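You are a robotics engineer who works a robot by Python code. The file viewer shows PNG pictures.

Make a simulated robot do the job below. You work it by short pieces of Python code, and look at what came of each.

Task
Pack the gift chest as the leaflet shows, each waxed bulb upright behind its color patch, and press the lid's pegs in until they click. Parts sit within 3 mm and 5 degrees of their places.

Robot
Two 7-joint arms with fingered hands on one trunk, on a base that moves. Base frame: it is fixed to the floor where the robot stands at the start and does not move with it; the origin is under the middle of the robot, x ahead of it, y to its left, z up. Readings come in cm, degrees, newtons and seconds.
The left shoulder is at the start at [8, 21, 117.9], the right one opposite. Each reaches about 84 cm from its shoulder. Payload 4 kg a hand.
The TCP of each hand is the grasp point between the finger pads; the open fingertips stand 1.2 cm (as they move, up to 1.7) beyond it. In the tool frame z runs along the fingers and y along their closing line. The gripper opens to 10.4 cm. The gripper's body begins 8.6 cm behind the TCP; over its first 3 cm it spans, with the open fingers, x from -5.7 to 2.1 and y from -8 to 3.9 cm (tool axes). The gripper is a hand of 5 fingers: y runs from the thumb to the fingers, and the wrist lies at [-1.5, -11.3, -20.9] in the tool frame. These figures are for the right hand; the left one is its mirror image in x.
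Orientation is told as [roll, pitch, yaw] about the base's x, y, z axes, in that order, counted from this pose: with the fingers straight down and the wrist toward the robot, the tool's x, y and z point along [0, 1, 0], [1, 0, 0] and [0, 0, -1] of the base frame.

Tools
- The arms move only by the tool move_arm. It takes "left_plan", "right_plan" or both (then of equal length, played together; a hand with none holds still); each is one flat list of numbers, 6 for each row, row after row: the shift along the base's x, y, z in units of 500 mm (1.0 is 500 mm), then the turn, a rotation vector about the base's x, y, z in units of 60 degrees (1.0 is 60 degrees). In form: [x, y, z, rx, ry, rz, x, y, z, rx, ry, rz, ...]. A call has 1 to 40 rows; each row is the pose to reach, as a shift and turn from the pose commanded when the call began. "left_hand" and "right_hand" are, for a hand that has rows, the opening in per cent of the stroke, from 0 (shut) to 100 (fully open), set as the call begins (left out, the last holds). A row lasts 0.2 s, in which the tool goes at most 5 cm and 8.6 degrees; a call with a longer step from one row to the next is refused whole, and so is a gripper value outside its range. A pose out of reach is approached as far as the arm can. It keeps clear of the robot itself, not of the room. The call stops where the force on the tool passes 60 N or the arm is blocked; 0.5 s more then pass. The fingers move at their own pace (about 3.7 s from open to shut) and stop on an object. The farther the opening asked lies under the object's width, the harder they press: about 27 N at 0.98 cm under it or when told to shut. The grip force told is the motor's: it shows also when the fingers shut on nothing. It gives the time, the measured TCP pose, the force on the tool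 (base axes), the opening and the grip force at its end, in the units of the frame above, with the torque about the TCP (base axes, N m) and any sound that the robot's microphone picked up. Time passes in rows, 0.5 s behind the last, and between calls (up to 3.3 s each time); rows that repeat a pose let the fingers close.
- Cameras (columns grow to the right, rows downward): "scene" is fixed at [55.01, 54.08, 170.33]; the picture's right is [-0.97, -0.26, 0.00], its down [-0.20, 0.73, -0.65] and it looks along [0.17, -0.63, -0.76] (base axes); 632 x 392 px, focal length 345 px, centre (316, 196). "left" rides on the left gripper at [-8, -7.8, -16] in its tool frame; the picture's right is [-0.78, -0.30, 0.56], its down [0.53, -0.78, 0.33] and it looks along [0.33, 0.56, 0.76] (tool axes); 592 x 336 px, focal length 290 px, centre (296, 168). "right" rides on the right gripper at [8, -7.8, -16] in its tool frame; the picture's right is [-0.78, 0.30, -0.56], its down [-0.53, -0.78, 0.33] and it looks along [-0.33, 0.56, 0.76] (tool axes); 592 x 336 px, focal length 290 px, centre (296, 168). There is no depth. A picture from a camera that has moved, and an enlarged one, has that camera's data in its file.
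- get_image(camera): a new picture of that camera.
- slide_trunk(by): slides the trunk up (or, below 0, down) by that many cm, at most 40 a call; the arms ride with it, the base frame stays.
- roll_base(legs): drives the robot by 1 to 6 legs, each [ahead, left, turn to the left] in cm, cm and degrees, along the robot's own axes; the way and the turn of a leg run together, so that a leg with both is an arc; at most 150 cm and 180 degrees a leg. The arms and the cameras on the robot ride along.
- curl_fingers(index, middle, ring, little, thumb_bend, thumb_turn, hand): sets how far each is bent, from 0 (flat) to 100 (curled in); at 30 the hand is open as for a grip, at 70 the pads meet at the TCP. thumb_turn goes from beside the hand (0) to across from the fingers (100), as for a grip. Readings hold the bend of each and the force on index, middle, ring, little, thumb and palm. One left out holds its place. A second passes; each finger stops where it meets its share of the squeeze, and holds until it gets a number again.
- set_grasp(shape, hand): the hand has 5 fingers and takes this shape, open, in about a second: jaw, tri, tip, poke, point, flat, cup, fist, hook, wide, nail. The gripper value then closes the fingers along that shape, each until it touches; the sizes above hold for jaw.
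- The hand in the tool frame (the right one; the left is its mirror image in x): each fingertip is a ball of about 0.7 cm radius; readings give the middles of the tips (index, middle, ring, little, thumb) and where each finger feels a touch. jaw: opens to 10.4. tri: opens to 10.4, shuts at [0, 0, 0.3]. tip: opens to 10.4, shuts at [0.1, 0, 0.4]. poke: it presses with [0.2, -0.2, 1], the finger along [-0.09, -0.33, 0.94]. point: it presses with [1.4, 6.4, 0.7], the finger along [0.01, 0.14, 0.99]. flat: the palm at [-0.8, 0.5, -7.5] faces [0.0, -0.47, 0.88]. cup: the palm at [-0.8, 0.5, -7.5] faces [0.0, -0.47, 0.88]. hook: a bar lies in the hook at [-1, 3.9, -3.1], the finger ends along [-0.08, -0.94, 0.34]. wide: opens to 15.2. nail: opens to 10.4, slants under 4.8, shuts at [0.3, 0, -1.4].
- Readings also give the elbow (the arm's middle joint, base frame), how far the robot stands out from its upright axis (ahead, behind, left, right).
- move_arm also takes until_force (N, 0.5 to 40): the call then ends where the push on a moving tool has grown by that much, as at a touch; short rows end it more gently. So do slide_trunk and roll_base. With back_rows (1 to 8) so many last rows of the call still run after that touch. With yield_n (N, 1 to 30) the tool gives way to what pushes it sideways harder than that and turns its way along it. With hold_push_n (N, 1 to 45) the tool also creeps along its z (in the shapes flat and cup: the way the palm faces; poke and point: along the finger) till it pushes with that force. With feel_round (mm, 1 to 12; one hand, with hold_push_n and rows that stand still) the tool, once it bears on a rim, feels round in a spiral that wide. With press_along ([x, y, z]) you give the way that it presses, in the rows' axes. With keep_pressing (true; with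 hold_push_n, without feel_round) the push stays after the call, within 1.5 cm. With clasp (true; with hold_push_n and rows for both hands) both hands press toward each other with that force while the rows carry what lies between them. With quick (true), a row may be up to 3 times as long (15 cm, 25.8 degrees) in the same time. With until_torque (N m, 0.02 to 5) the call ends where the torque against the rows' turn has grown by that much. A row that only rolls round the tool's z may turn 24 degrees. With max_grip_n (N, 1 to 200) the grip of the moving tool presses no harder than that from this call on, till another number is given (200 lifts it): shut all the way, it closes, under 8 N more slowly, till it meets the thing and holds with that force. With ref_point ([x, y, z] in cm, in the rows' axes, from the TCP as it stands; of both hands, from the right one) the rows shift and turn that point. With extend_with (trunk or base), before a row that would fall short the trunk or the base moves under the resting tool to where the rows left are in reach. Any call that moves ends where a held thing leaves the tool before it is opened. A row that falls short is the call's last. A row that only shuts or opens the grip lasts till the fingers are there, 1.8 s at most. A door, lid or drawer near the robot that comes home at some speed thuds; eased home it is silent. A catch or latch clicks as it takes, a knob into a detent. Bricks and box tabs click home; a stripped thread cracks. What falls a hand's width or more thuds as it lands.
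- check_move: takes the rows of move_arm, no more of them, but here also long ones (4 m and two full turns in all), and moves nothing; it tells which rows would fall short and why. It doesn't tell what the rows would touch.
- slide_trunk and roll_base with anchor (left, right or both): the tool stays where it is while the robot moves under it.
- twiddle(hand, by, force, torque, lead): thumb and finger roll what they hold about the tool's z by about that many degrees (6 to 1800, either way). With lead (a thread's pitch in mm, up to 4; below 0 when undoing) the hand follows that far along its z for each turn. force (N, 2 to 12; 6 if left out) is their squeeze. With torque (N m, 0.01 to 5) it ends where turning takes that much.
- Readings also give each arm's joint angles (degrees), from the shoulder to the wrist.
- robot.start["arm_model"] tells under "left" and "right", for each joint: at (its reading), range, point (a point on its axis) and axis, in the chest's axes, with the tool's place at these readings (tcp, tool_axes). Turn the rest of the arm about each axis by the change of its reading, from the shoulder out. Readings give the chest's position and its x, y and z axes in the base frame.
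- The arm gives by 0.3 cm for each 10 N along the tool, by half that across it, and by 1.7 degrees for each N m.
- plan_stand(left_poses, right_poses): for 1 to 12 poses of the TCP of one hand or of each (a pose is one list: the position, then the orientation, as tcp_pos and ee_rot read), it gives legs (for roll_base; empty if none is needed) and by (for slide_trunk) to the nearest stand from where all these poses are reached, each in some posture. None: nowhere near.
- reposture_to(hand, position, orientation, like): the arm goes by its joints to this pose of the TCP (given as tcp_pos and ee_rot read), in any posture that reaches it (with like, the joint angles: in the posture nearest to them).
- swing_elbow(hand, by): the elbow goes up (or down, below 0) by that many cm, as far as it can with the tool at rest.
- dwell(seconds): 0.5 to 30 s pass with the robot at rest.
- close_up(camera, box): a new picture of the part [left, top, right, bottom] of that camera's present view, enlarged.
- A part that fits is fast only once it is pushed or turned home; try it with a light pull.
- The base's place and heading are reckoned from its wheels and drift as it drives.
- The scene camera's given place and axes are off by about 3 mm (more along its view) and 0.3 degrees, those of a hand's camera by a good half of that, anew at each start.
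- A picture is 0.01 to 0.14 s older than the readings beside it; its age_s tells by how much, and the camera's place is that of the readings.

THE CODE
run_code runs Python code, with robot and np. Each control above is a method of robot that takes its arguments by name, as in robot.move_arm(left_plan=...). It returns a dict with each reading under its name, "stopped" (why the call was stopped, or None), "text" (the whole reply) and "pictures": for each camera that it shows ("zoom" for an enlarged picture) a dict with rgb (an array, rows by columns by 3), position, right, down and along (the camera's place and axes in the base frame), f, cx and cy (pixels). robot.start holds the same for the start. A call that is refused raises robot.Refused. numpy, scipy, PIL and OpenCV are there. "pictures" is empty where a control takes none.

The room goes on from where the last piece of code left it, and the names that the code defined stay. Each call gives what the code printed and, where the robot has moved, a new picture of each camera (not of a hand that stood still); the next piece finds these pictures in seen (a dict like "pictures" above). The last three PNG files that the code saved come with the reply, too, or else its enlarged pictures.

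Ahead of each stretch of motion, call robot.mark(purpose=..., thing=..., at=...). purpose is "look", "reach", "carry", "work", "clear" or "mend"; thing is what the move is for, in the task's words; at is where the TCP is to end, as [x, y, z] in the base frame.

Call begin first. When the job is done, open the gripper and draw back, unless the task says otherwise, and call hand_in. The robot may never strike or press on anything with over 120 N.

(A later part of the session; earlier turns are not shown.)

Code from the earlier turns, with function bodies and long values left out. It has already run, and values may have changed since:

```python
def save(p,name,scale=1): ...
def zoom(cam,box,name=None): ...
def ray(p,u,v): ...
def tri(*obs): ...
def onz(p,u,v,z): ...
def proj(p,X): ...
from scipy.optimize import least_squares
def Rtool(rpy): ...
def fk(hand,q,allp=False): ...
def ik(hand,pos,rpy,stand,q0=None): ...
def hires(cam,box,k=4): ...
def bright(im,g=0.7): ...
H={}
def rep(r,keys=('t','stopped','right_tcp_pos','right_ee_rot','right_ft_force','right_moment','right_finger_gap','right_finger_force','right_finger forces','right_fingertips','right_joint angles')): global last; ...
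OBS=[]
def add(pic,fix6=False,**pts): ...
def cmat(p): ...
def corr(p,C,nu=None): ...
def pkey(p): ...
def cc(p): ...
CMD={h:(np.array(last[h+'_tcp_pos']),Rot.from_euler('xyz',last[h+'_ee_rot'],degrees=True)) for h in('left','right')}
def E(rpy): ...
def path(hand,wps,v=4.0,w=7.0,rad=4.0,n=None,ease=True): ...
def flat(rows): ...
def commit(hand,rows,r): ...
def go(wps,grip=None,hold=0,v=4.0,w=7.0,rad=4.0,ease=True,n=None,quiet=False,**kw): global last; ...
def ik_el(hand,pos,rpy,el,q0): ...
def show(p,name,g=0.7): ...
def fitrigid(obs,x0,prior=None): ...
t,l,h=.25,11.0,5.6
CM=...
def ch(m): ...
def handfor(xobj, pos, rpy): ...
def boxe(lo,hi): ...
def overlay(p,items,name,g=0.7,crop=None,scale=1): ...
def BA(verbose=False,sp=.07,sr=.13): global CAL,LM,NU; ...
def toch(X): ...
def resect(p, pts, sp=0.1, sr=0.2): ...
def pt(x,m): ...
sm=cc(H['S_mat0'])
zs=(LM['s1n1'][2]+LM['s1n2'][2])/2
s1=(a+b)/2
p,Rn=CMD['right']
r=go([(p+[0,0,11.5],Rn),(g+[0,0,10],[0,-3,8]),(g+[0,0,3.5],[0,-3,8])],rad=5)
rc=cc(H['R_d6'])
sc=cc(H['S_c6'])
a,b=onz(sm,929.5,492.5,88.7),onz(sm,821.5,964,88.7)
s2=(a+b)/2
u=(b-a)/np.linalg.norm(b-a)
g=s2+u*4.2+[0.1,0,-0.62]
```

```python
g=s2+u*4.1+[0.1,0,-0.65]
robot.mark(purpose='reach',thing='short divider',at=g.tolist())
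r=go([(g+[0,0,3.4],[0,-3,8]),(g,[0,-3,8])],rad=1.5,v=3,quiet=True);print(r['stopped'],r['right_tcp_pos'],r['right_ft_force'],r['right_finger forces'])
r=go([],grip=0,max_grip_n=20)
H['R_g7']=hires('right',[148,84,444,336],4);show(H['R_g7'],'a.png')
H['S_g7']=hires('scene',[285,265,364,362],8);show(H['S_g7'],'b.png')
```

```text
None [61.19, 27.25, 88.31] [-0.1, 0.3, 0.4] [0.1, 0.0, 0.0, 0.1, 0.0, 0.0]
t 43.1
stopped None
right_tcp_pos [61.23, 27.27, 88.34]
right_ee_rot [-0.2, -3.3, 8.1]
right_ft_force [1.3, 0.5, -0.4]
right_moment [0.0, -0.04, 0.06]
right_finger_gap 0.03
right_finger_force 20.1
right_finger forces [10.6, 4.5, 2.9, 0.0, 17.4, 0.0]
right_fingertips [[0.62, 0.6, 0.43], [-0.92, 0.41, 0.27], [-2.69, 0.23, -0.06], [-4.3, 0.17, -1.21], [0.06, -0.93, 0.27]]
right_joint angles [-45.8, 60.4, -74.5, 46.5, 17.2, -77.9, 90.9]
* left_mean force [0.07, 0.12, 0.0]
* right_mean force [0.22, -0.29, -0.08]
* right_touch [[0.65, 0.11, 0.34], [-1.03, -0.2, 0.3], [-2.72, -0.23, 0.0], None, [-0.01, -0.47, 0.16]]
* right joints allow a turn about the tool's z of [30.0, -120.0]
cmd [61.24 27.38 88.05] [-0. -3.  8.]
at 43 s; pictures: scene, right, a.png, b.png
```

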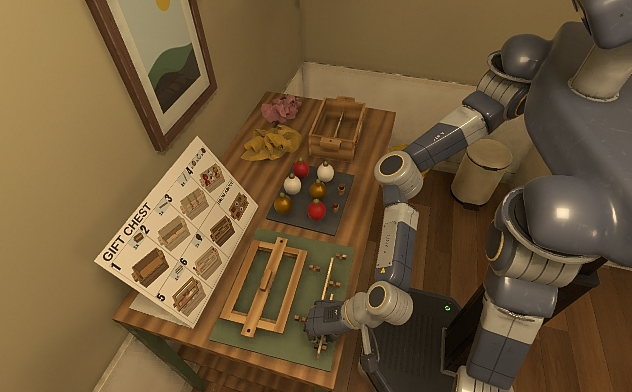

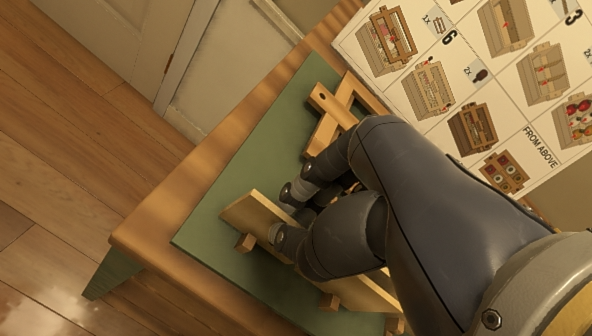

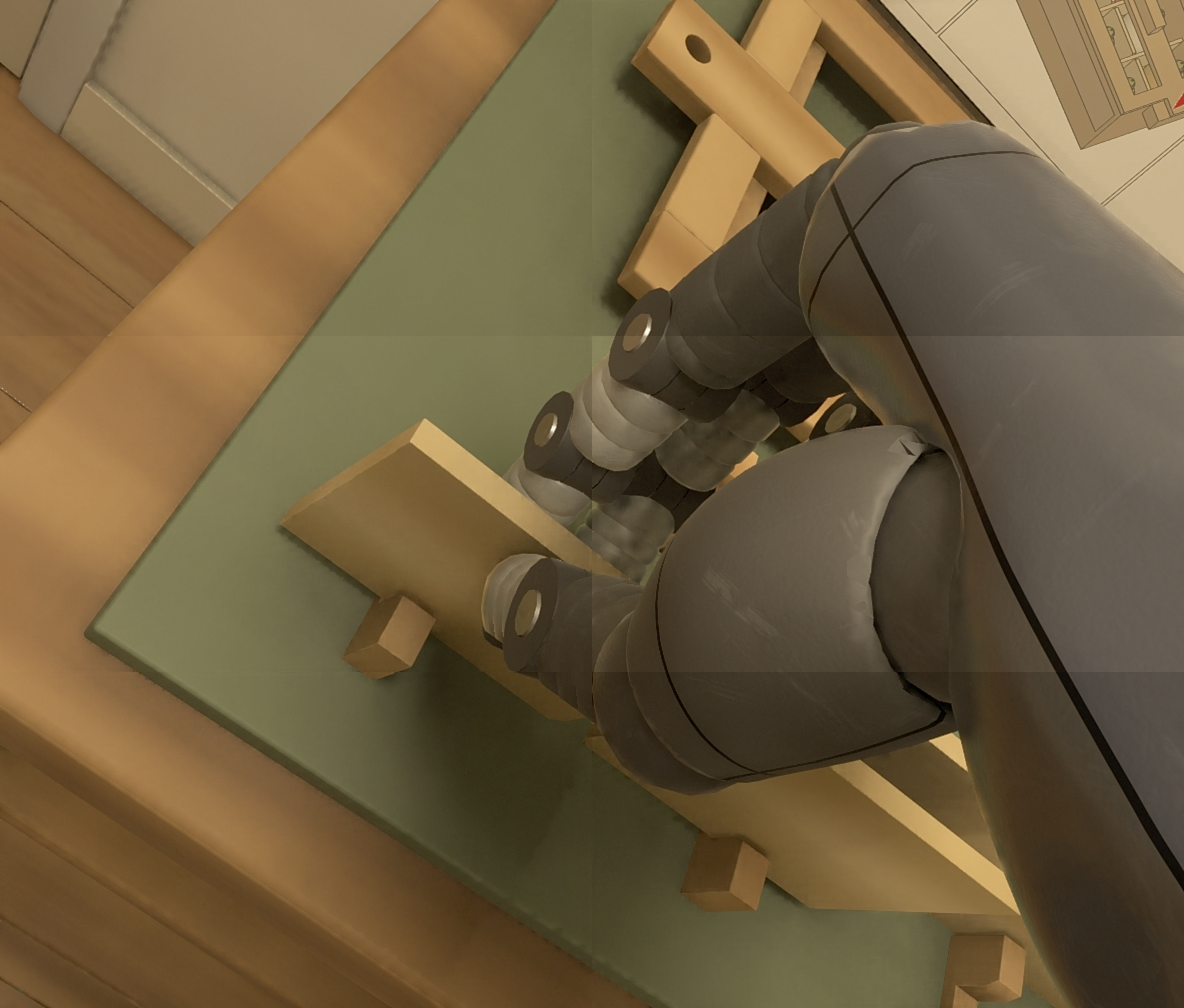

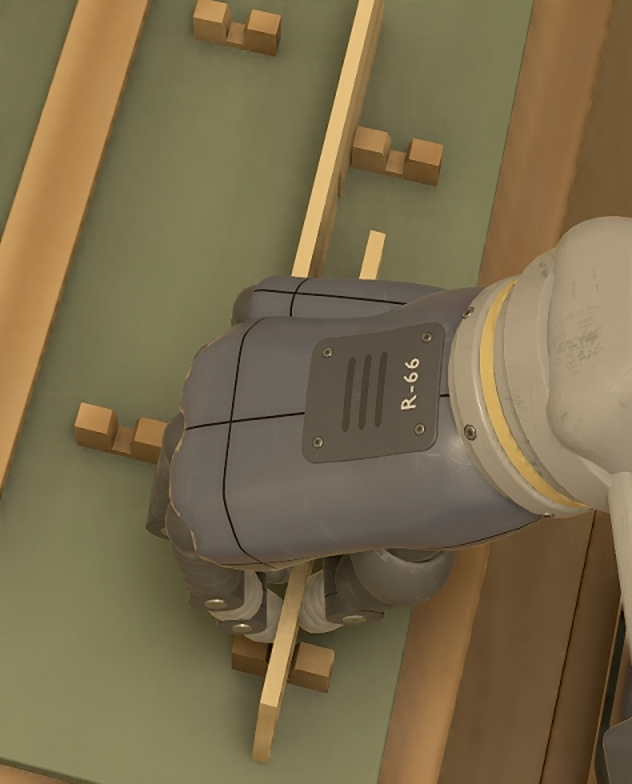

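```python
tg=ch([4.0,-3.75,0])
robot.mark(purpose='carry',thing='short divider',at=[tg[0],tg[1],88])
r=go([(g+[0,0,13.5],[0,-3,8]),([tg[0],tg[1],101.5],[0,-3,-82]),([tg[0],tg[1],98.2],[0,-3,-82])],rad=5,v=3.2,w=5)
H['R_c8']=hires('right',[148,84,444,336],4);H['S_c8']=hires('scene',[302,68,381,165],8)
show(H['R_c8'],'a.png',.55);show(H['S_c8'],'b.png')
```

```text
t 50.8
stopped None
right_tcp_pos [78.48, -54.33, 98.43]
right_ee_rot [0.1, -3.3, -82.0]
right_ft_force [-1.1, -0.1, -0.5]
right_moment [-0.01, 0.0, 0.02]
right_finger_gap 0.02
right_finger_force 19.8
right_finger forces [12.6, 2.5, 2.4, 0.0, 17.6, 0.0]
right_fingertips [[0.49, 0.59, 0.38], [-1.11, 0.41, 0.49], [-2.69, 0.23, -0.06], [-4.3, 0.17, -1.21], [0.01, -0.94, 0.13]]
right_joint angles [56.3, 82.4, -97.7, 65.0, 45.6, -82.8, 97.6]
* right_touch [[0.51, 0.09, 0.33], [-1.02, -0.08, 0.33], [-2.62, -0.32, -0.14], None, [-0.17, -0.52, 0.29]]
* right joints allow a turn about the tool's z of [60.0, -140.0]
cmd [ 78.6  -54.37  98.2 ] [  0.  -3. -82.]
at 51 s; pictures: scene, right, a.png, b.png
```

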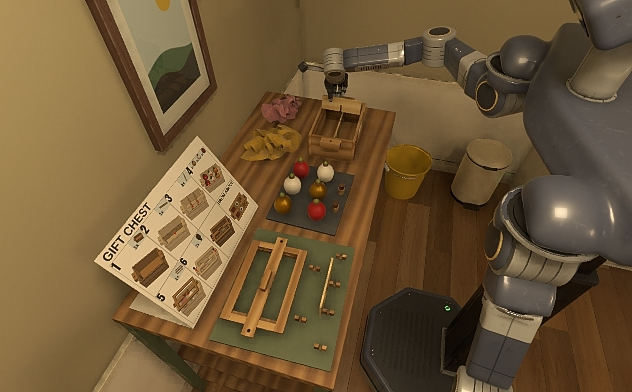

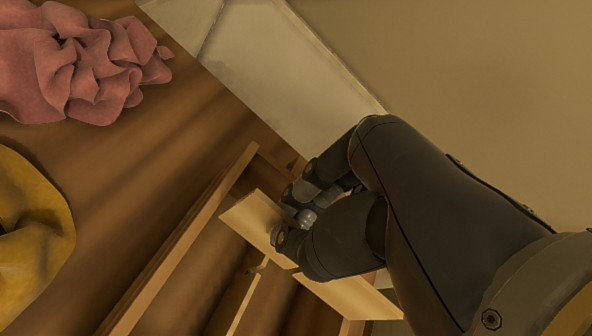

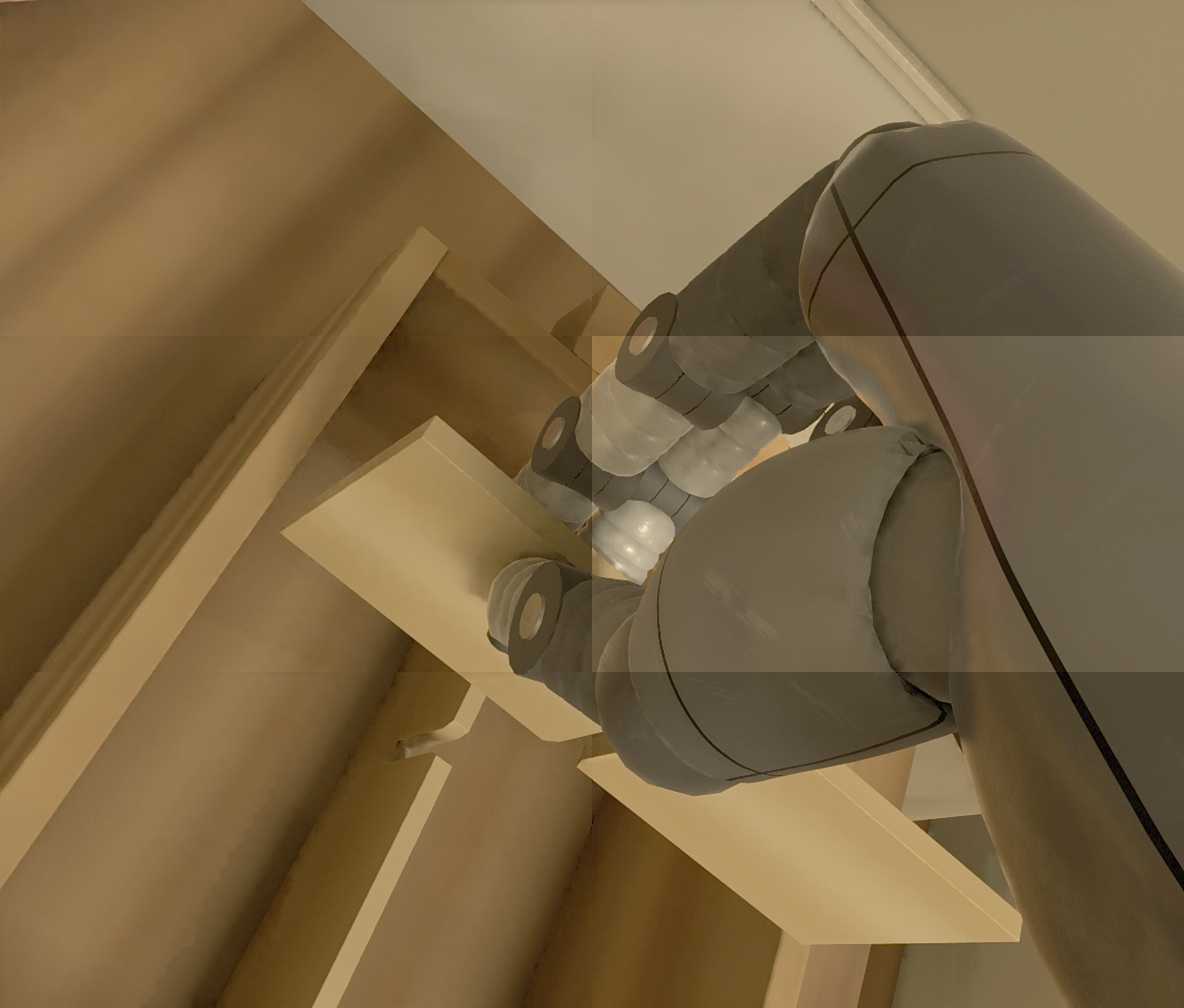

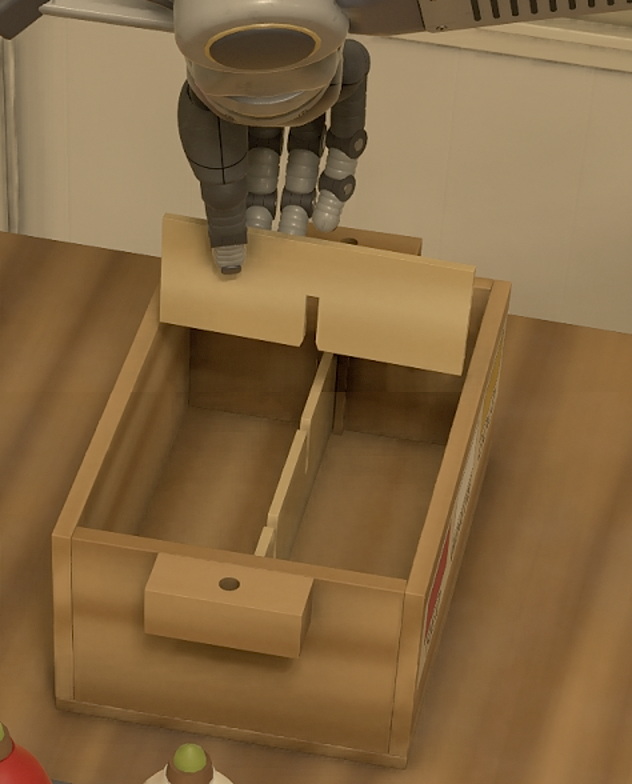

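```python
add('R_c8',c_ff=(421,226),in_ff=(433,273),k1=(437,415),k2=(281,532),k3=(806,944),k4=(1023,918),sl1=(436,755),sl2=(451,766))
add('S_c8',k1=(164,213),k2=(160,321),k3=(462,375),k4=(475,266),sl1=(296,430),sl2=(306,431.5))
BA()
for n in('c_ff','in_ff','sl1','sl2','k1','k2','k3','k4'):print(n,np.round(LM[n],2))
ob=[(cc(H[o[0]]),CM[o[1]],o[2:]) for o in OBS if o[1] in CM and o[0] in('R_c3','S_chest0','R_c8')]
XC=fitrigid(ob,[74.6,-50.7,92.4,0,0,.7],prior=[9,9,9,.02,.02,9])
print('slot edge',toch(LM['sl1']),toch(LM['sl2']))
rc,sc=cc(H['R_c8']),cc(H['S_c8']);ls=7.25
oR=[(rc,(t,ls,0),(437,415)),(rc,(-t,ls,0),(424,435)),(rc,(-t,ls,-h),(281,532)),(rc,(-t,-ls,-h),(806,944)),(rc,(-t,-ls,0),(1019,941)),(rc,(t,-ls,0),(1023,918))]
oS=[(sc,(t,ls,0),(164,213)),(sc,(-t,ls,-h),(160,321)),(sc,(-t,-ls,-h),(462,375)),(sc,(t,-ls,0),(475,266))]
x=fitrigid(oR+oS,[74.6,-54.4,98.6,0,0,-90])
print(toch(x[:3]),toch(pt(x,(0,ls,-h))),toch(pt(x,(0,-ls,-h))))
```

```text
scene [ 0.19 -0.06 -0.23  0.13 -0.03  0.03] +- [0.21 0.18 0.21 0.1  0.11 0.13]
right [-0.01 -0.04 -0.01  0.02  0.03 -0.09] +- [0.1  0.09 0.1  0.1  0.1  0.09]
left [ 0.12 -0.1   0.04  0.05  0.05 -0.04] +- [0.13 0.12 0.12 0.12 0.13 0.12]
drift [0.3  0.08 0.06] +- [0.12 0.15 0.13]
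S_chest0 rms 1.7 [('c_nr', 4.0)]
c_ff [ 83.15 -62.8   92.34]
in_ff [ 82.24 -61.93  92.37]
sl1 [ 74.99 -54.14  88.3 ]
sl2 [ 74.51 -54.15  88.29]
k1 [ 81.83 -54.55  98.94]
k2 [ 81.87 -53.97  93.4 ]
k3 [ 67.22 -53.65  93.29]
k4 [ 67.25 -54.13  98.86]
fit [ 74.61 -50.73  92.41  -0.02   0.     0.78] res [[0.7, -1.1], [4.2, -0.2], [0.4, 0.4], [-1.5, 0.4], [0.4, -1.3], [1.1, -0.7], [-0.6, 0.9], [-0.8, -0.5], [-0.9, 1.4], [0.5, -0.1], [-0.0, 2.2], [1.7, 0.6], [0.3, -0.5], [0.7, 1.4], [0.2, 0.8], [0.6, -0.9], [0.5, -2.0], [-0.8, -2.9], [0.2, 1.9], [0.7, 2.6]]
slot edge [ 0.33 -3.42 -4.11] [-0.14 -3.41 -4.13]
fit [ 74.58 -54.11  98.93  -0.07   0.59 -91.78] res [[0.8, -0.7], [-1.6, 1.7], [2.3, 0.0], [-3.0, 0.6], [0.7, 1.4], [0.6, -2.3], [1.4, -0.5], [0.7, 1.0], [-2.4, -0.5], [-1.3, -1.9]]
[-0.08 -3.38  6.51] [ 7.16 -3.65  0.91] [-7.32 -3.    0.92]
at 51 s; pictures: none, as the robot has not moved
```

```python
p1,Rn=handfor(x,ch([0.03,-3.85,6.2]),[0,0,XC[5]-90]);p2=p1-[0,0,4.3]
r=go([(p1,Rn),(p2,Rn)],v=0.5,w=1,rad=0.1,until_force=3)
H['R_c9']=hires('right',[148,84,444,336],4);H['S_c9']=hires('scene',[302,68,381,165],8)
show(H['R_c9'],'a.png',.55);show(H['S_c9'],'b.png')
```

```text
t 54.1
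stopped None
right_tcp_pos [78.66, -54.63, 93.85]
right_ee_rot [0.1, -3.8, -79.5]
right_ft_force [0.2, -0.2, 0.2]
right_moment [0.0, 0.0, 0.01]
right_finger_gap 0.02
right_finger_force 20.2
right_finger forces [12.7, 2.5, 2.4, 0.0, 17.6, 0.0]
right_fingertips [[0.52, 0.52, 0.41], [-1.11, 0.41, 0.49], [-2.69, 0.23, -0.06], [-4.3, 0.17, -1.21], [0.01, -0.94, 0.13]]
right_joint angles [55.8, 77.2, -100.6, 61.7, 41.3, -76.7, 98.2]
* right_touch [[0.41, 0.1, 0.37], [-0.98, -0.11, 0.29], [-2.56, -0.29, 0.07], None, [-0.05, -0.49, 0.33]]
* right joints allow a turn about the tool's z of [50.0, -70.0]
cmd [ 78.72 -54.67  93.59] [ -0.03  -3.59 -79.45]
at 54 s; pictures: scene, right, a.png, b.png
```

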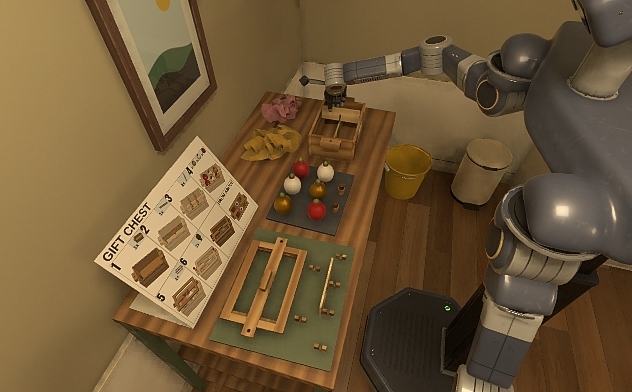

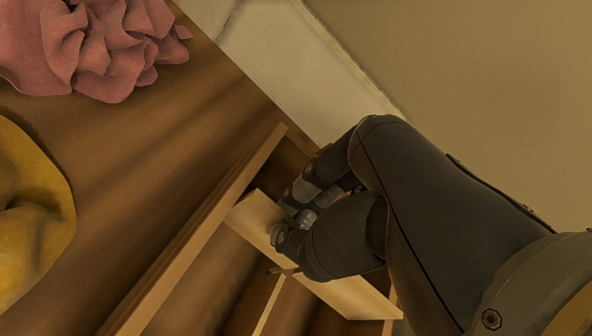

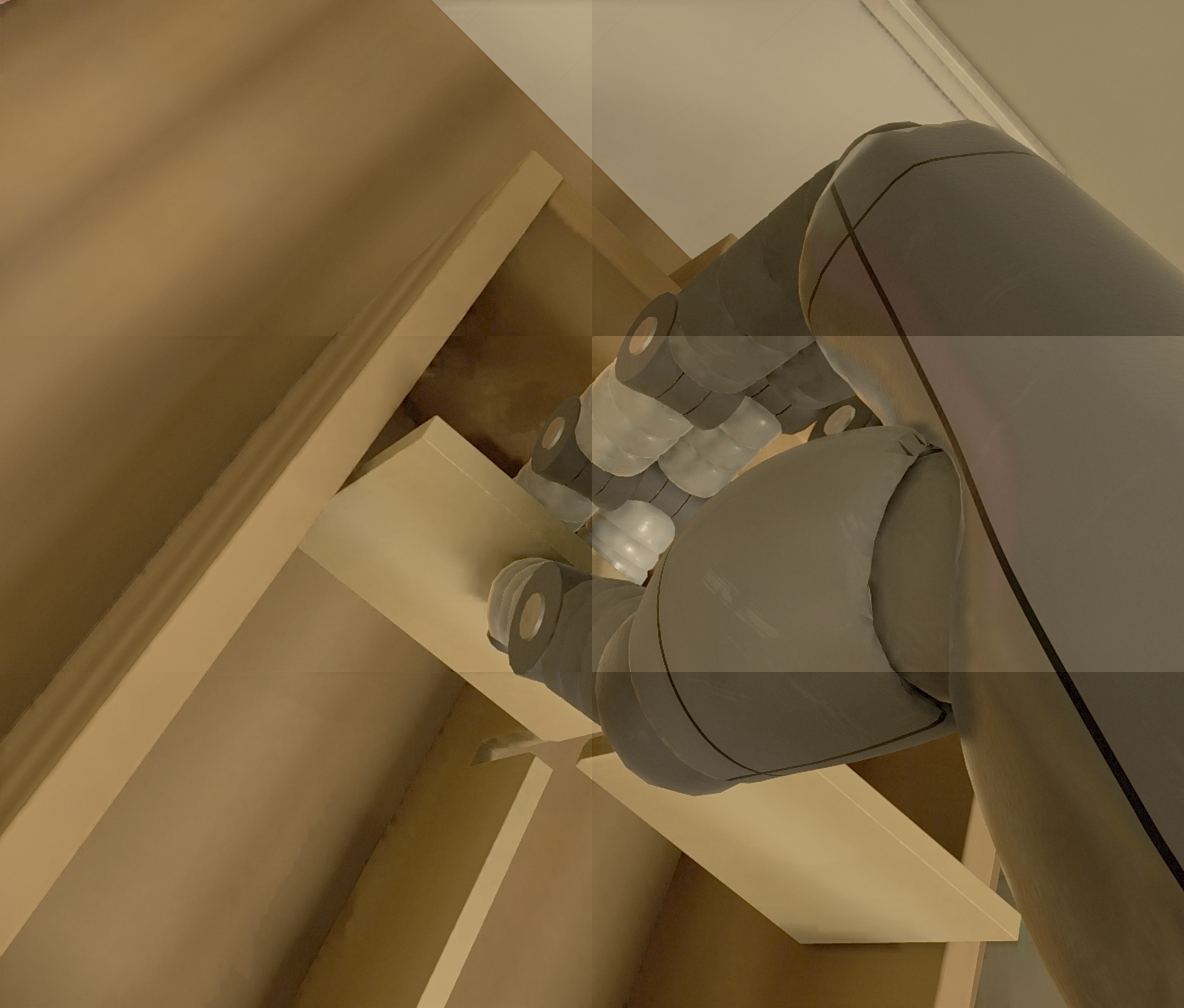

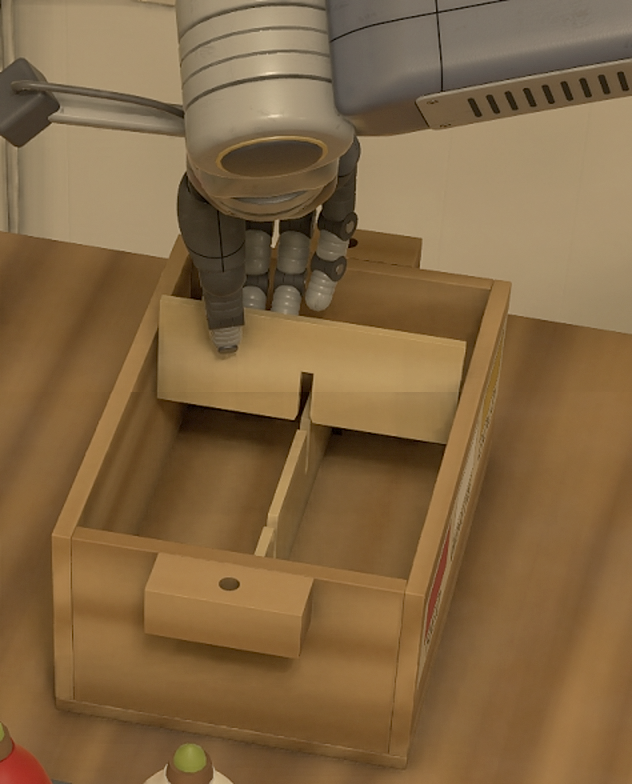

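```python
rc=resect(H['R_c9'],[(LM['c_ff'],(532,150)),(LM['in_ff'],(547,203)),(LM['sl1'],(535,756)),(LM['sl2'],(552,769))]);sc=cc(H['S_c9'])
oR=[(rc,(t,ls,0),(437,415)),(rc,(-t,ls,0),(424,435)),(rc,(-t,-ls,-h),(803,944)),(rc,(-t,-ls,0),(1017,940)),(rc,(t,-ls,0),(1021,917))]
oS=[(sc,(t,ls,0),(161,295)),(sc,(-t,ls,-h),(158,398)),(sc,(-t,-ls,-h),(447,442)),(sc,(t,-ls,0),(466,341))]
x=fitrigid(oR+oS,[74.6,-54.4,94.4,0,0,-90])
print(toch(x[:3]),toch(pt(x,(0,ls,-h))),toch(pt(x,(0,0,-h))),toch(pt(x,(0,-ls,-h))))
```

```text
resect [ 0.04  0.03 -0.01  0.05 -0.09 -0.03] [[0.3, 0.6], [-0.1, -0.9], [-0.1, -0.1], [-0.4, 0.4]]
fit [ 74.7  -54.62  94.31   0.38   0.06 -89.3 ] res [[0.7, -1.4], [-1.6, 1.1], [-2.0, -0.7], [1.1, 1.9], [1.0, -1.8], [1.4, -0.9], [-0.3, -0.2], [3.6, 2.6], [-1.7, -0.5]]
[ 0.03 -3.88  1.9 ] [ 7.32 -3.89 -3.65] [ 0.07 -3.88 -3.7 ] [-7.18 -3.87 -3.75]
at 54 s; pictures: none, as the robot has not moved
```

```python
p1,Rn=handfor(x,ch([0.05,-3.85,-4.08]),[0,0,XC[5]-90])
r=go([(p1,Rn)],v=0.45,w=1,until_force=3)
H['R_c10']=hires('right',[148,84,444,336],4);H['S_c10']=hires('scene',[302,68,381,165],8)
show(H['R_c10'],'a.png',.55);show(H['S_c10'],'b.png')
```

```text
t 56.8
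stopped stopped in row 11 (right hand): the force on the tool changed by as much as was asked; the commanded pose now lies on the row's line, as far along as the tool got
right_tcp_pos [78.57, -54.71, 90.48]
right_ee_rot [0.1, -3.8, -79.5]
right_ft_force [0.2, -1.0, 0.9]
right_moment [-0.03, -0.05, -0.01]
right_finger_gap 0.02
right_finger_force 20.5
right_finger forces [12.1, 1.9, 4.1, 0.0, 17.9, 0.0]
right_fingertips [[0.81, 0.51, 0.45], [-1.07, 0.5, 0.42], [-2.68, 0.25, 0.01], [-4.3, 0.17, -1.21], [-0.05, -0.96, 0.19]]
right_joint angles [54.3, 74.1, -102.6, 57.9, 39.7, -73.1, 99.8]
* right_touch [[0.82, 0.14, 0.42], [-1.14, -0.13, 0.44], [-2.75, -0.13, -0.02], None, [-0.09, -0.5, 0.32]]
* right joints allow a turn about the tool's z of [50.0, -60.0]
* stopped in row 11 (right hand) the force on the tool changed by as much as was asked; the commanded pose now lies on the row's line, as far along as the tool got
cmd [ 78.57 -54.71  90.48] [  0.1  -3.8 -79.5]
at 57 s; pictures: scene, right, a.png, b.png
```

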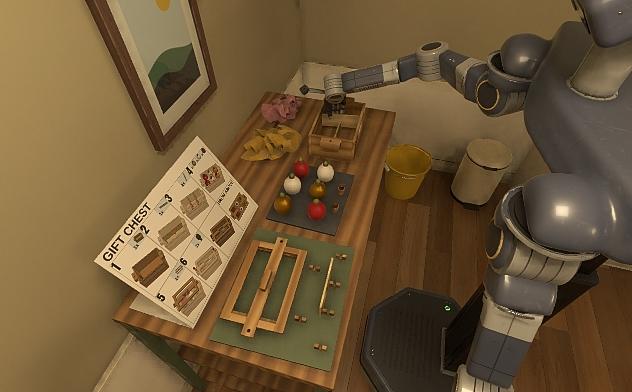

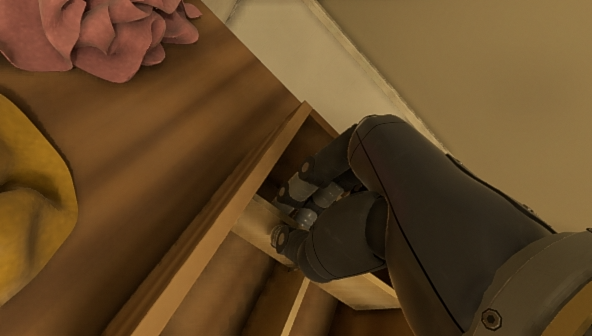

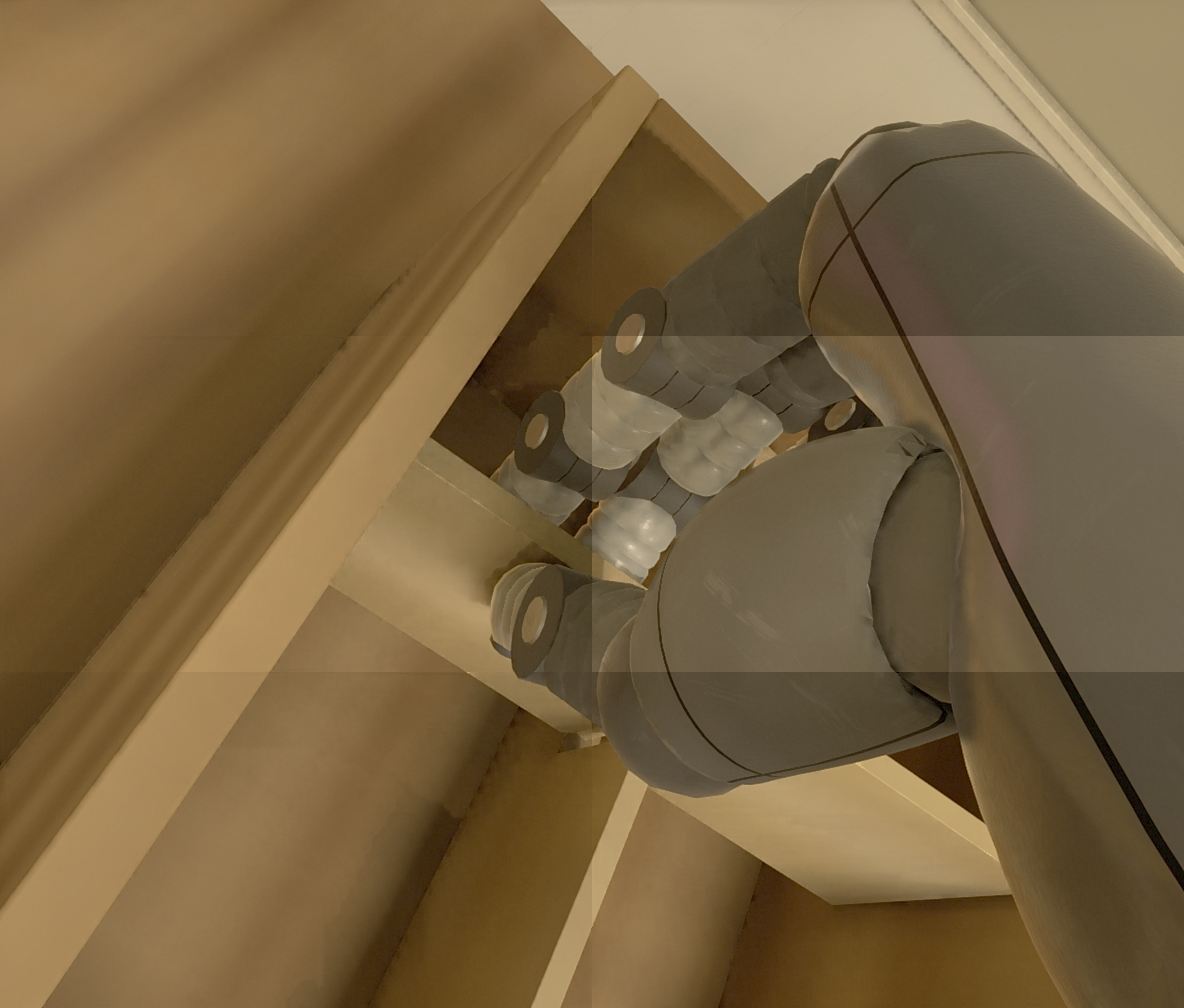

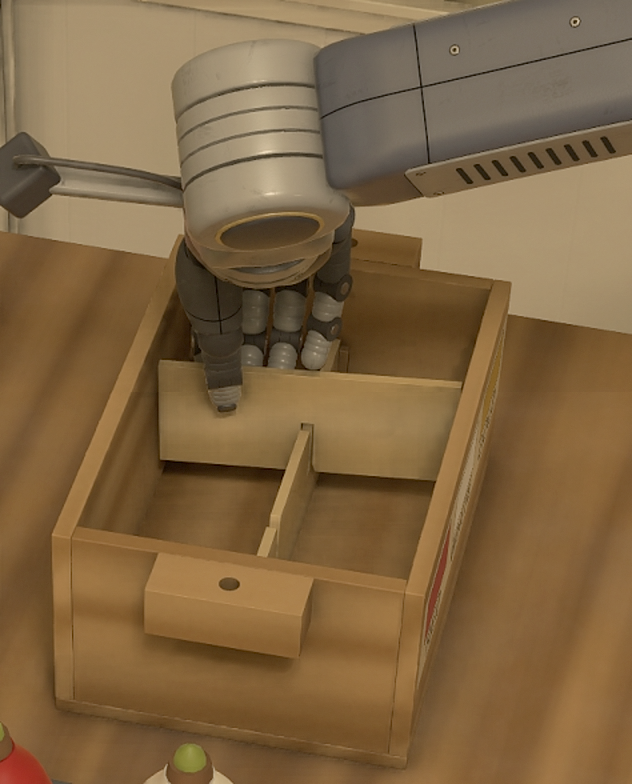

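```python
rc=resect(H['R_c10'],[(LM['c_ff'],(628,65)),(LM['in_ff'],(643,123))]);sc=cc(H['S_c10'])
def fitmix(pts,lines,x0,prior=None):
    # lines: (picture, model end a, model end b, a pixel on that edge)
    x0=np.array(x0,float)
    def f(x):
        e=[proj(p,pt(x,m))-np.array(uv) for p,m,uv in pts]
        for p,a,b,uv in lines:
            A,B=proj(p,pt(x,a)),proj(p,pt(x,b));d=(B-A)/np.linalg.norm(B-A);w=np.array(uv)-A;e.append([d[0]*w[1]-d[1]*w[0]])
        if prior is not None:e.append((x-x0)/np.array(prior))
        return np.concatenate(e)
    s=least_squares(f,x0);print('fit',np.round(s.x,2),np.round(s.fun,1).tolist());return s.x
x=fitmix([(rc,(-t,-ls,-h),(833,905)),(sc,(t,ls,0),(160,360)),(sc,(-t,ls,-h),(160,459))],
 [(rc,(t,ls,0),(t,-ls,0),(431,438)),(rc,(t,ls,0),(t,-ls,0),(983,820)),(rc,(-t,ls,-h),(-t,-ls,-h),(330,584)),(rc,(-t,-ls,0),(-t,-ls,-h),(1010,894)),(sc,(t,ls,0),(t,-ls,0),(461,381.5)),(sc,(-t,ls,-h),(-t,-ls,-h),(435,480))],[74.7,-54.6,91,5,0,-89])
print(toch(x[:3]),toch(pt(x,(0,ls,-h))),toch(pt(x,(0,0,-h))),toch(pt(x,(0,-ls,-h))),toch(pt(x,(0,ls,0))),toch(pt(x,(0,0,-2.7))))
overlay(sc,[],'a.png',.6,crop=(240,380,380,560),scale=5)
overlay(cc(H['S_c9']),[],'b.png',.6,crop=(240,350,380,560),scale=5)
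p=zoom('right',[275,255,325,290]);show(p,'c.png',.5)
```

```text
resect [ 0.02 -0.07  0.08 -0.14  0.01  0.06] [[-1.3, 1.0], [1.5, -1.3]]
fit [ 74.71 -54.97  91.1   -1.96  -0.24 -84.19] [-0.4, -0.4, 0.0, -0.5, 1.0, 0.7, 0.4, -1.1, -0.4, -0.0, 1.7, 0.5]
[ 0.04 -4.24 -1.31] [ 7.07 -3.65 -7.15] [-0.15 -4.28 -6.9 ] [-7.36 -4.92 -6.66] [ 7.26 -3.61 -1.56] [-0.05 -4.26 -4.01]
at 57 s; pictures: a.png, b.png, c.png
```

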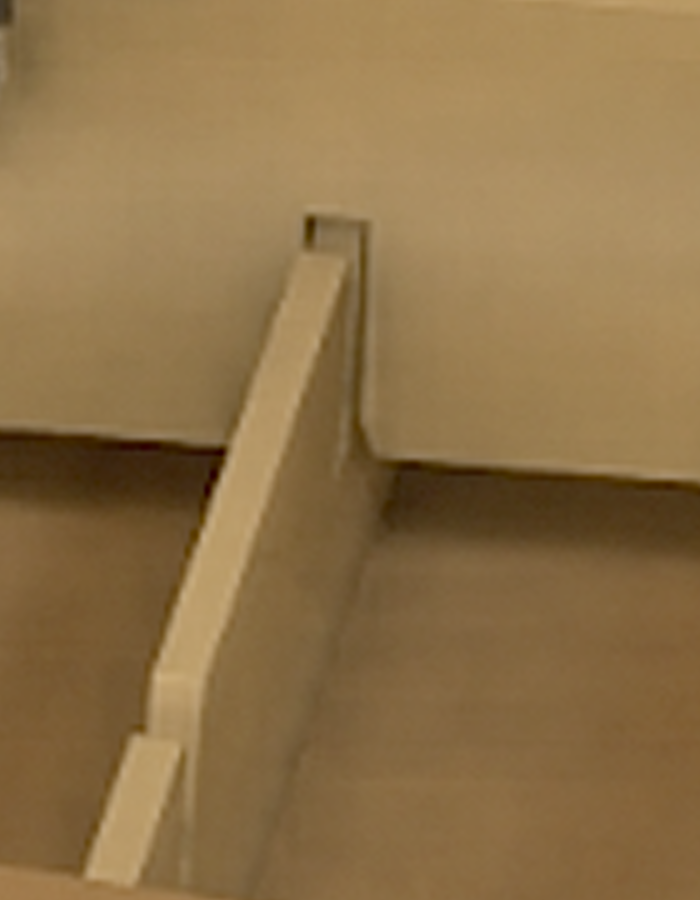

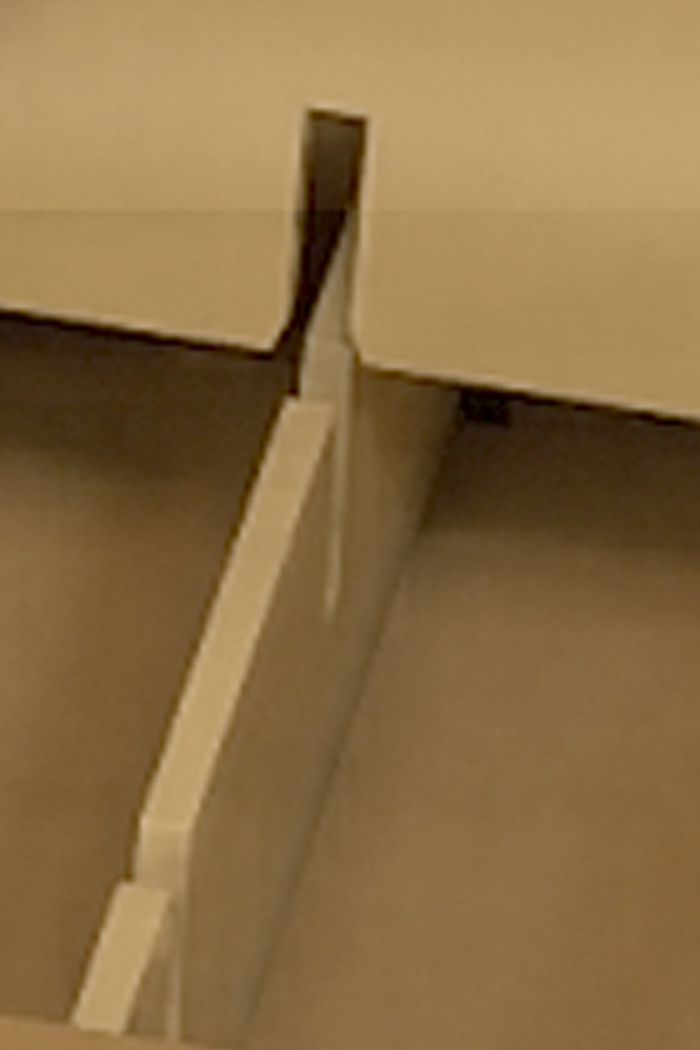

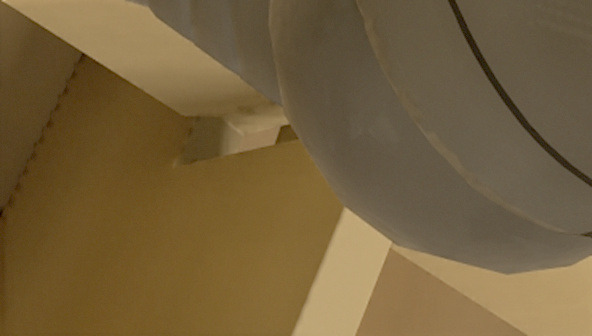

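```python
robot.mark(purpose='mend',thing='short divider',at=[78.7,-54.7,90.9])
p1,Rn=handfor(x,ch([0.02,-3.87,-1.1]),[0,0,XC[5]-90]);print(p1,Rn.as_euler('xyz',degrees=True))
r=go([(p1,Rn)],v=0.45,w=1.5)
H['R_c11']=hires('right',[148,84,444,336],4);H['S_c11']=hires('scene',[302,68,381,165],8)
show(H['R_c11'],'a.png',.55);show(H['S_c11'],'b.png');p=zoom('right',[275,255,325,290]);show(p,'c.png',.5)
```

```text
[ 78.57048586 -54.67515917  90.81926558] [  2.07656273  -3.71403596 -84.66193621]
t 58.3
stopped None
right_tcp_pos [78.71, -54.56, 90.82]
right_ee_rot [1.9, -3.7, -84.4]
right_ft_force [-0.3, -0.2, 0.1]
right_moment [0.01, 0.0, 0.02]
right_finger_gap 0.02
right_finger_force 20.1
right_finger forces [12.2, 1.8, 3.3, 0.0, 17.0, 0.0]
right_fingertips [[0.68, 0.54, 0.37], [-1.07, 0.5, 0.42], [-2.68, 0.25, 0.01], [-4.3, 0.17, -1.21], [-0.08, -0.87, 0.31]]
right_joint angles [53.7, 73.7, -101.3, 57.7, 39.4, -75.7, 104.0]
* right_touch [[0.81, 0.09, 0.39], [-0.97, -0.09, 0.36], [-2.63, -0.22, 0.01], None, [-0.13, -0.47, 0.29]]
* right joints allow a turn about the tool's z of [50.0, -70.0]
cmd [ 78.57 -54.68  90.82] [  2.08  -3.71 -84.66]
at 58 s; pictures: scene, right, a.png, b.png, c.png
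```

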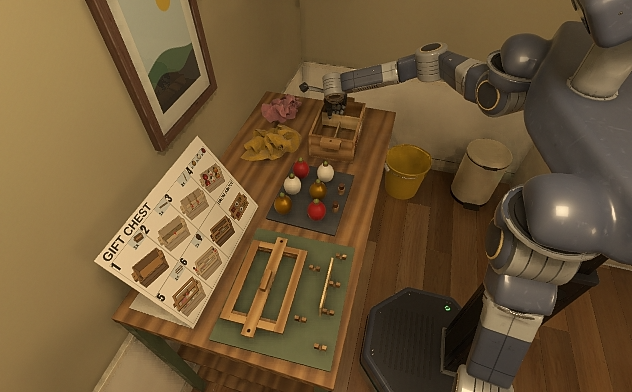

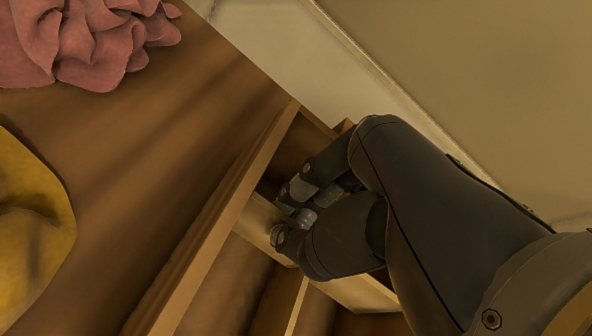

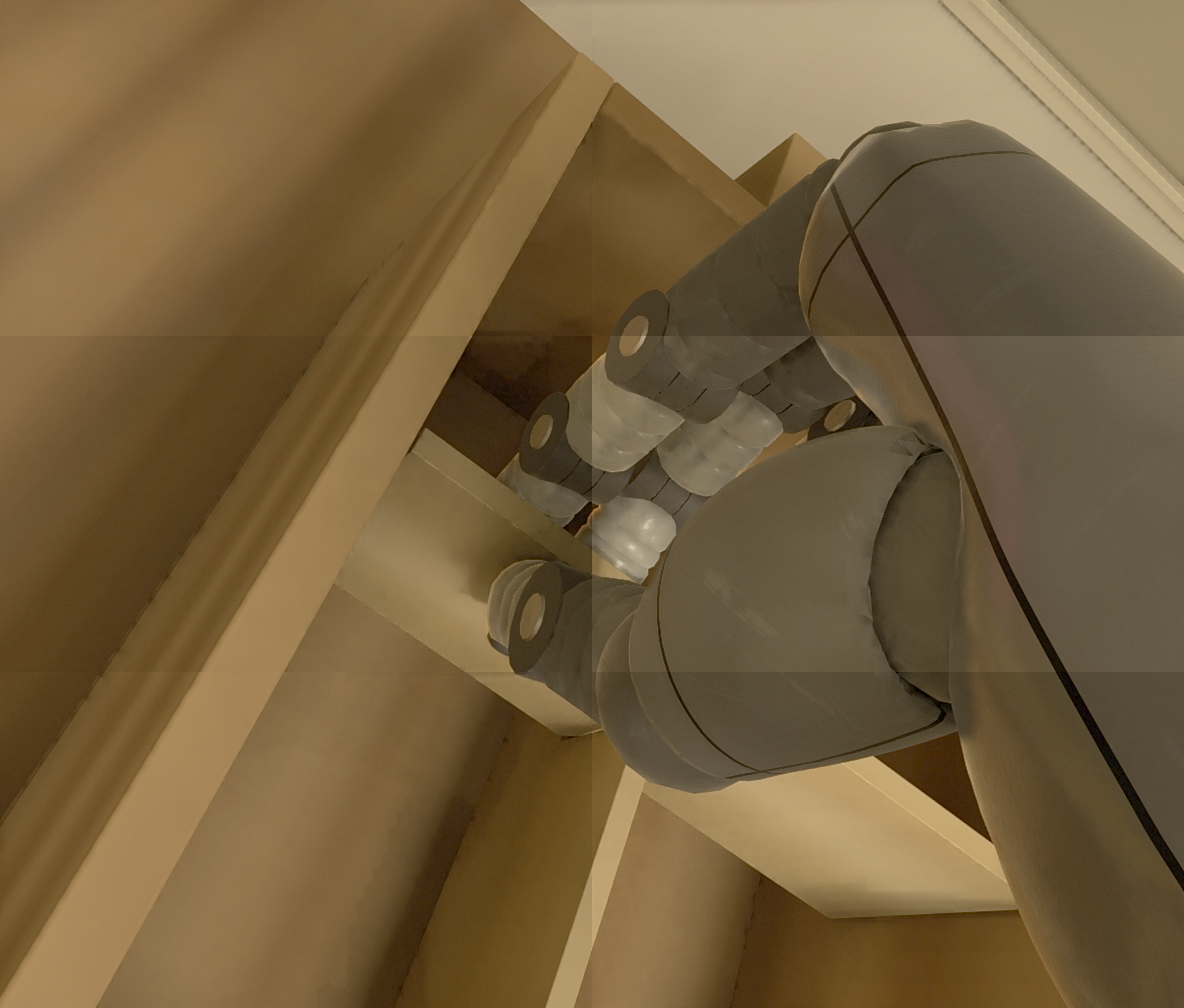

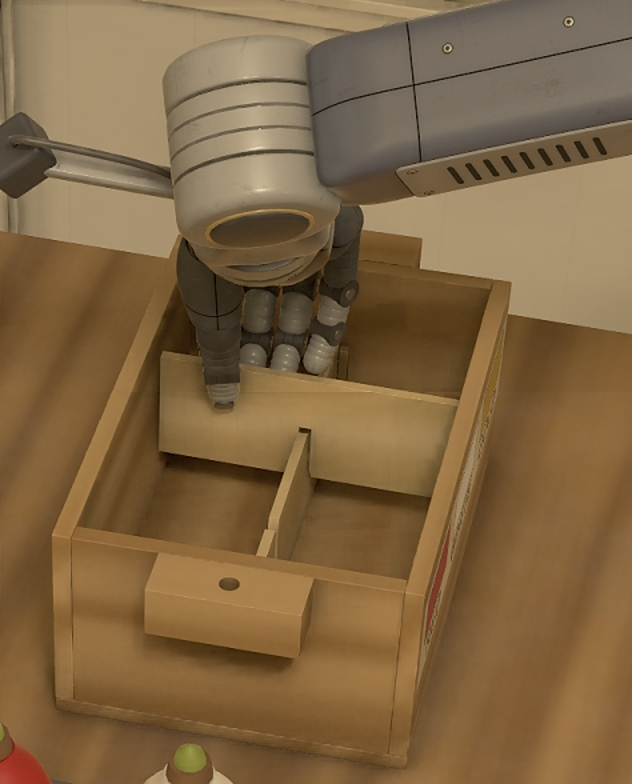

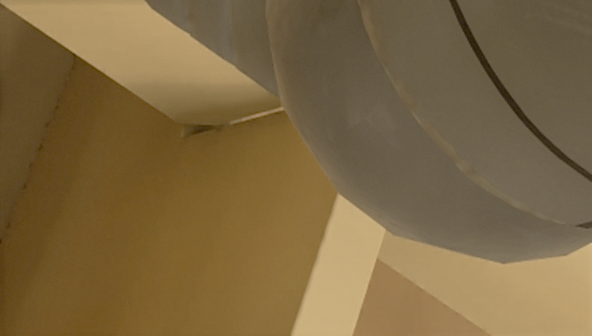

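```python
rc=resect(H['R_c11'],[(LM['c_ff'],(579,51)),(LM['in_ff'],(599,107))]);sc=cc(H['S_c11'])
x=fitmix([(rc,(-t,-ls,-h),(830,918)),(rc,(t,ls,0),(427,428)),(rc,(-t,ls,0),(414,451)),(sc,(t,ls,0),(162,351)),(sc,(-t,ls,-h),(160,450))],
 [(rc,(t,ls,0),(t,-ls,0),(990,842)),(rc,(-t,ls,-h),(-t,-ls,-h),(334,580)),(rc,(-t,-ls,0),(-t,-ls,-h),(1016,909)),(sc,(t,ls,0),(t,-ls,0),(457,400)),(sc,(-t,ls,-h),(-t,-ls,-h),(430,496))],[74.7,-54.6,91,0,0,-89])
print(toch(x[:3]),toch(pt(x,(0,ls,-h))),toch(pt(x,(0,0,-h))),toch(pt(x,(0,-ls,-h))),toch(pt(x,(0,ls,0))),toch(pt(x,(0,0,-2.7))))
print('long divider',toch(onz(sc,303.5,433,88.3)),toch(onz(sc,270,530,88.3)), 'before',toch(onz(sc,301,431,88.3)),toch(onz(sc,268,528,88.3)))
overlay(sc,[],'a.png',.6,crop=(240,380,380,560),scale=5)
```

```text
resect [-0.01  0.04 -0.05  0.11  0.01 -0.  ] [[-1.0, 0.4], [0.8, -0.2]]
fit [ 74.57 -54.3   91.32  -0.27  -0.17 -90.82] [-0.4, -0.6, 0.4, -0.6, -0.8, 0.4, 1.5, -0.7, -0.0, 0.7, 0.3, -0.1, 0.8, 1.6, -0.8]
[-0.09 -3.57 -1.09] [ 7.13 -3.79 -6.72] [-0.11 -3.59 -6.69] [-7.36 -3.39 -6.65] [ 7.16 -3.77 -1.12] [-0.1  -3.58 -3.79]
long divider [-0.06 -3.27 -4.11] [-0.03  4.36 -4.11] before [ 0.09 -3.4  -4.11] [ 0.09  4.24 -4.11]
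at 58 s; pictures: a.png
```

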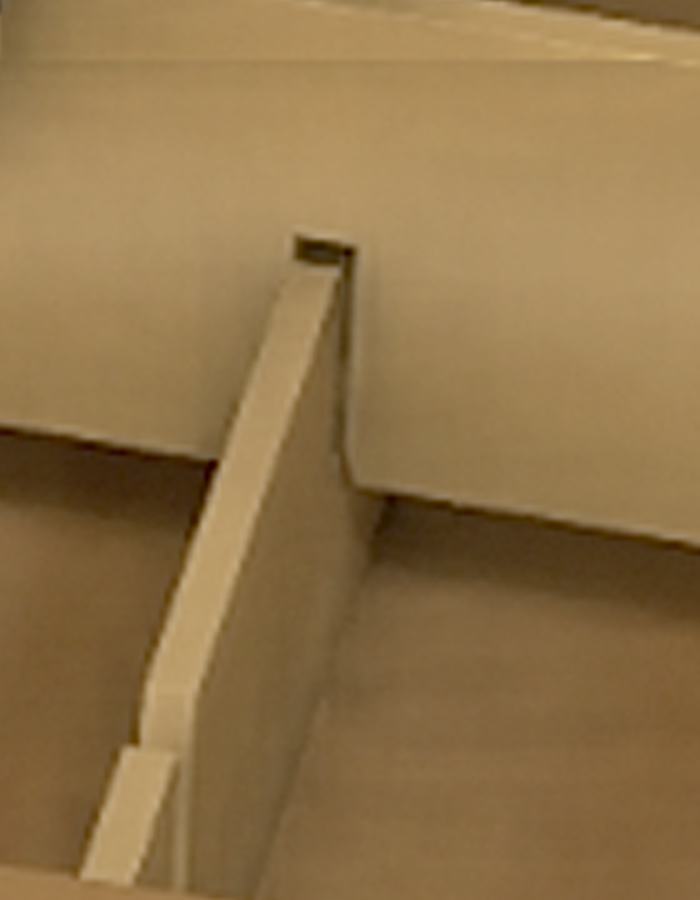

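```python
p1,Rn=handfor(x,ch([-0.02,-3.71,-1.2]),[0,0,XC[5]-90.3]);p2=p1-[0,0,2.9]
robot.mark(purpose='carry',thing='short divider',at=p2.tolist())
r=go([(p1,Rn),(p2,Rn)],v=0.3,w=1,rad=0.05,until_force=3)
H['R_c12']=hires('right',[148,84,444,336],4);H['S_c12']=hires('scene',[302,68,381,165],8)
show(H['R_c12'],'a.png',.55);show(H['S_c12'],'b.png')
```

```text
t 61.7
stopped stopped in row 13 (right hand): the force on the tool changed by as much as was asked; the commanded pose now lies on the row's line, as far along as the tool got
right_tcp_pos [78.73, -54.66, 88.03]
right_ee_rot [1.7, -3.6, -83.1]
right_ft_force [-0.7, -0.5, 2.2]
right_moment [0.02, 0.07, -0.05]
right_finger_gap 0.02
right_finger_force 19.9
right_finger forces [13.6, 1.5, 2.8, 1.7, 18.0, 0.0]
right_fingertips [[0.68, 0.54, 0.37], [-1.07, 0.5, 0.42], [-2.7, 0.15, -0.08], [-4.25, 0.1, -1.27], [0.1, -0.88, 0.35]]
right_joint angles [52.8, 70.6, -101.8, 54.1, 37.3, -72.0, 103.5]
* right_touch [[0.73, 0.16, 0.37], [-1.0, -0.08, 0.33], [-2.61, -0.31, -0.14], [-4.05, 0.41, -0.54], [-0.01, -0.54, 0.28]]
* right joints allow a turn about the tool's z of [40.0, -60.0]
* stopped in row 13 (right hand) the force on the tool changed by as much as was asked; the commanded pose now lies on the row's line, as far along as the tool got
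cmd [ 78.73 -54.66  88.03] [  1.7  -3.6 -83.1]
at 62 s; pictures: scene, right, a.png, b.png
```

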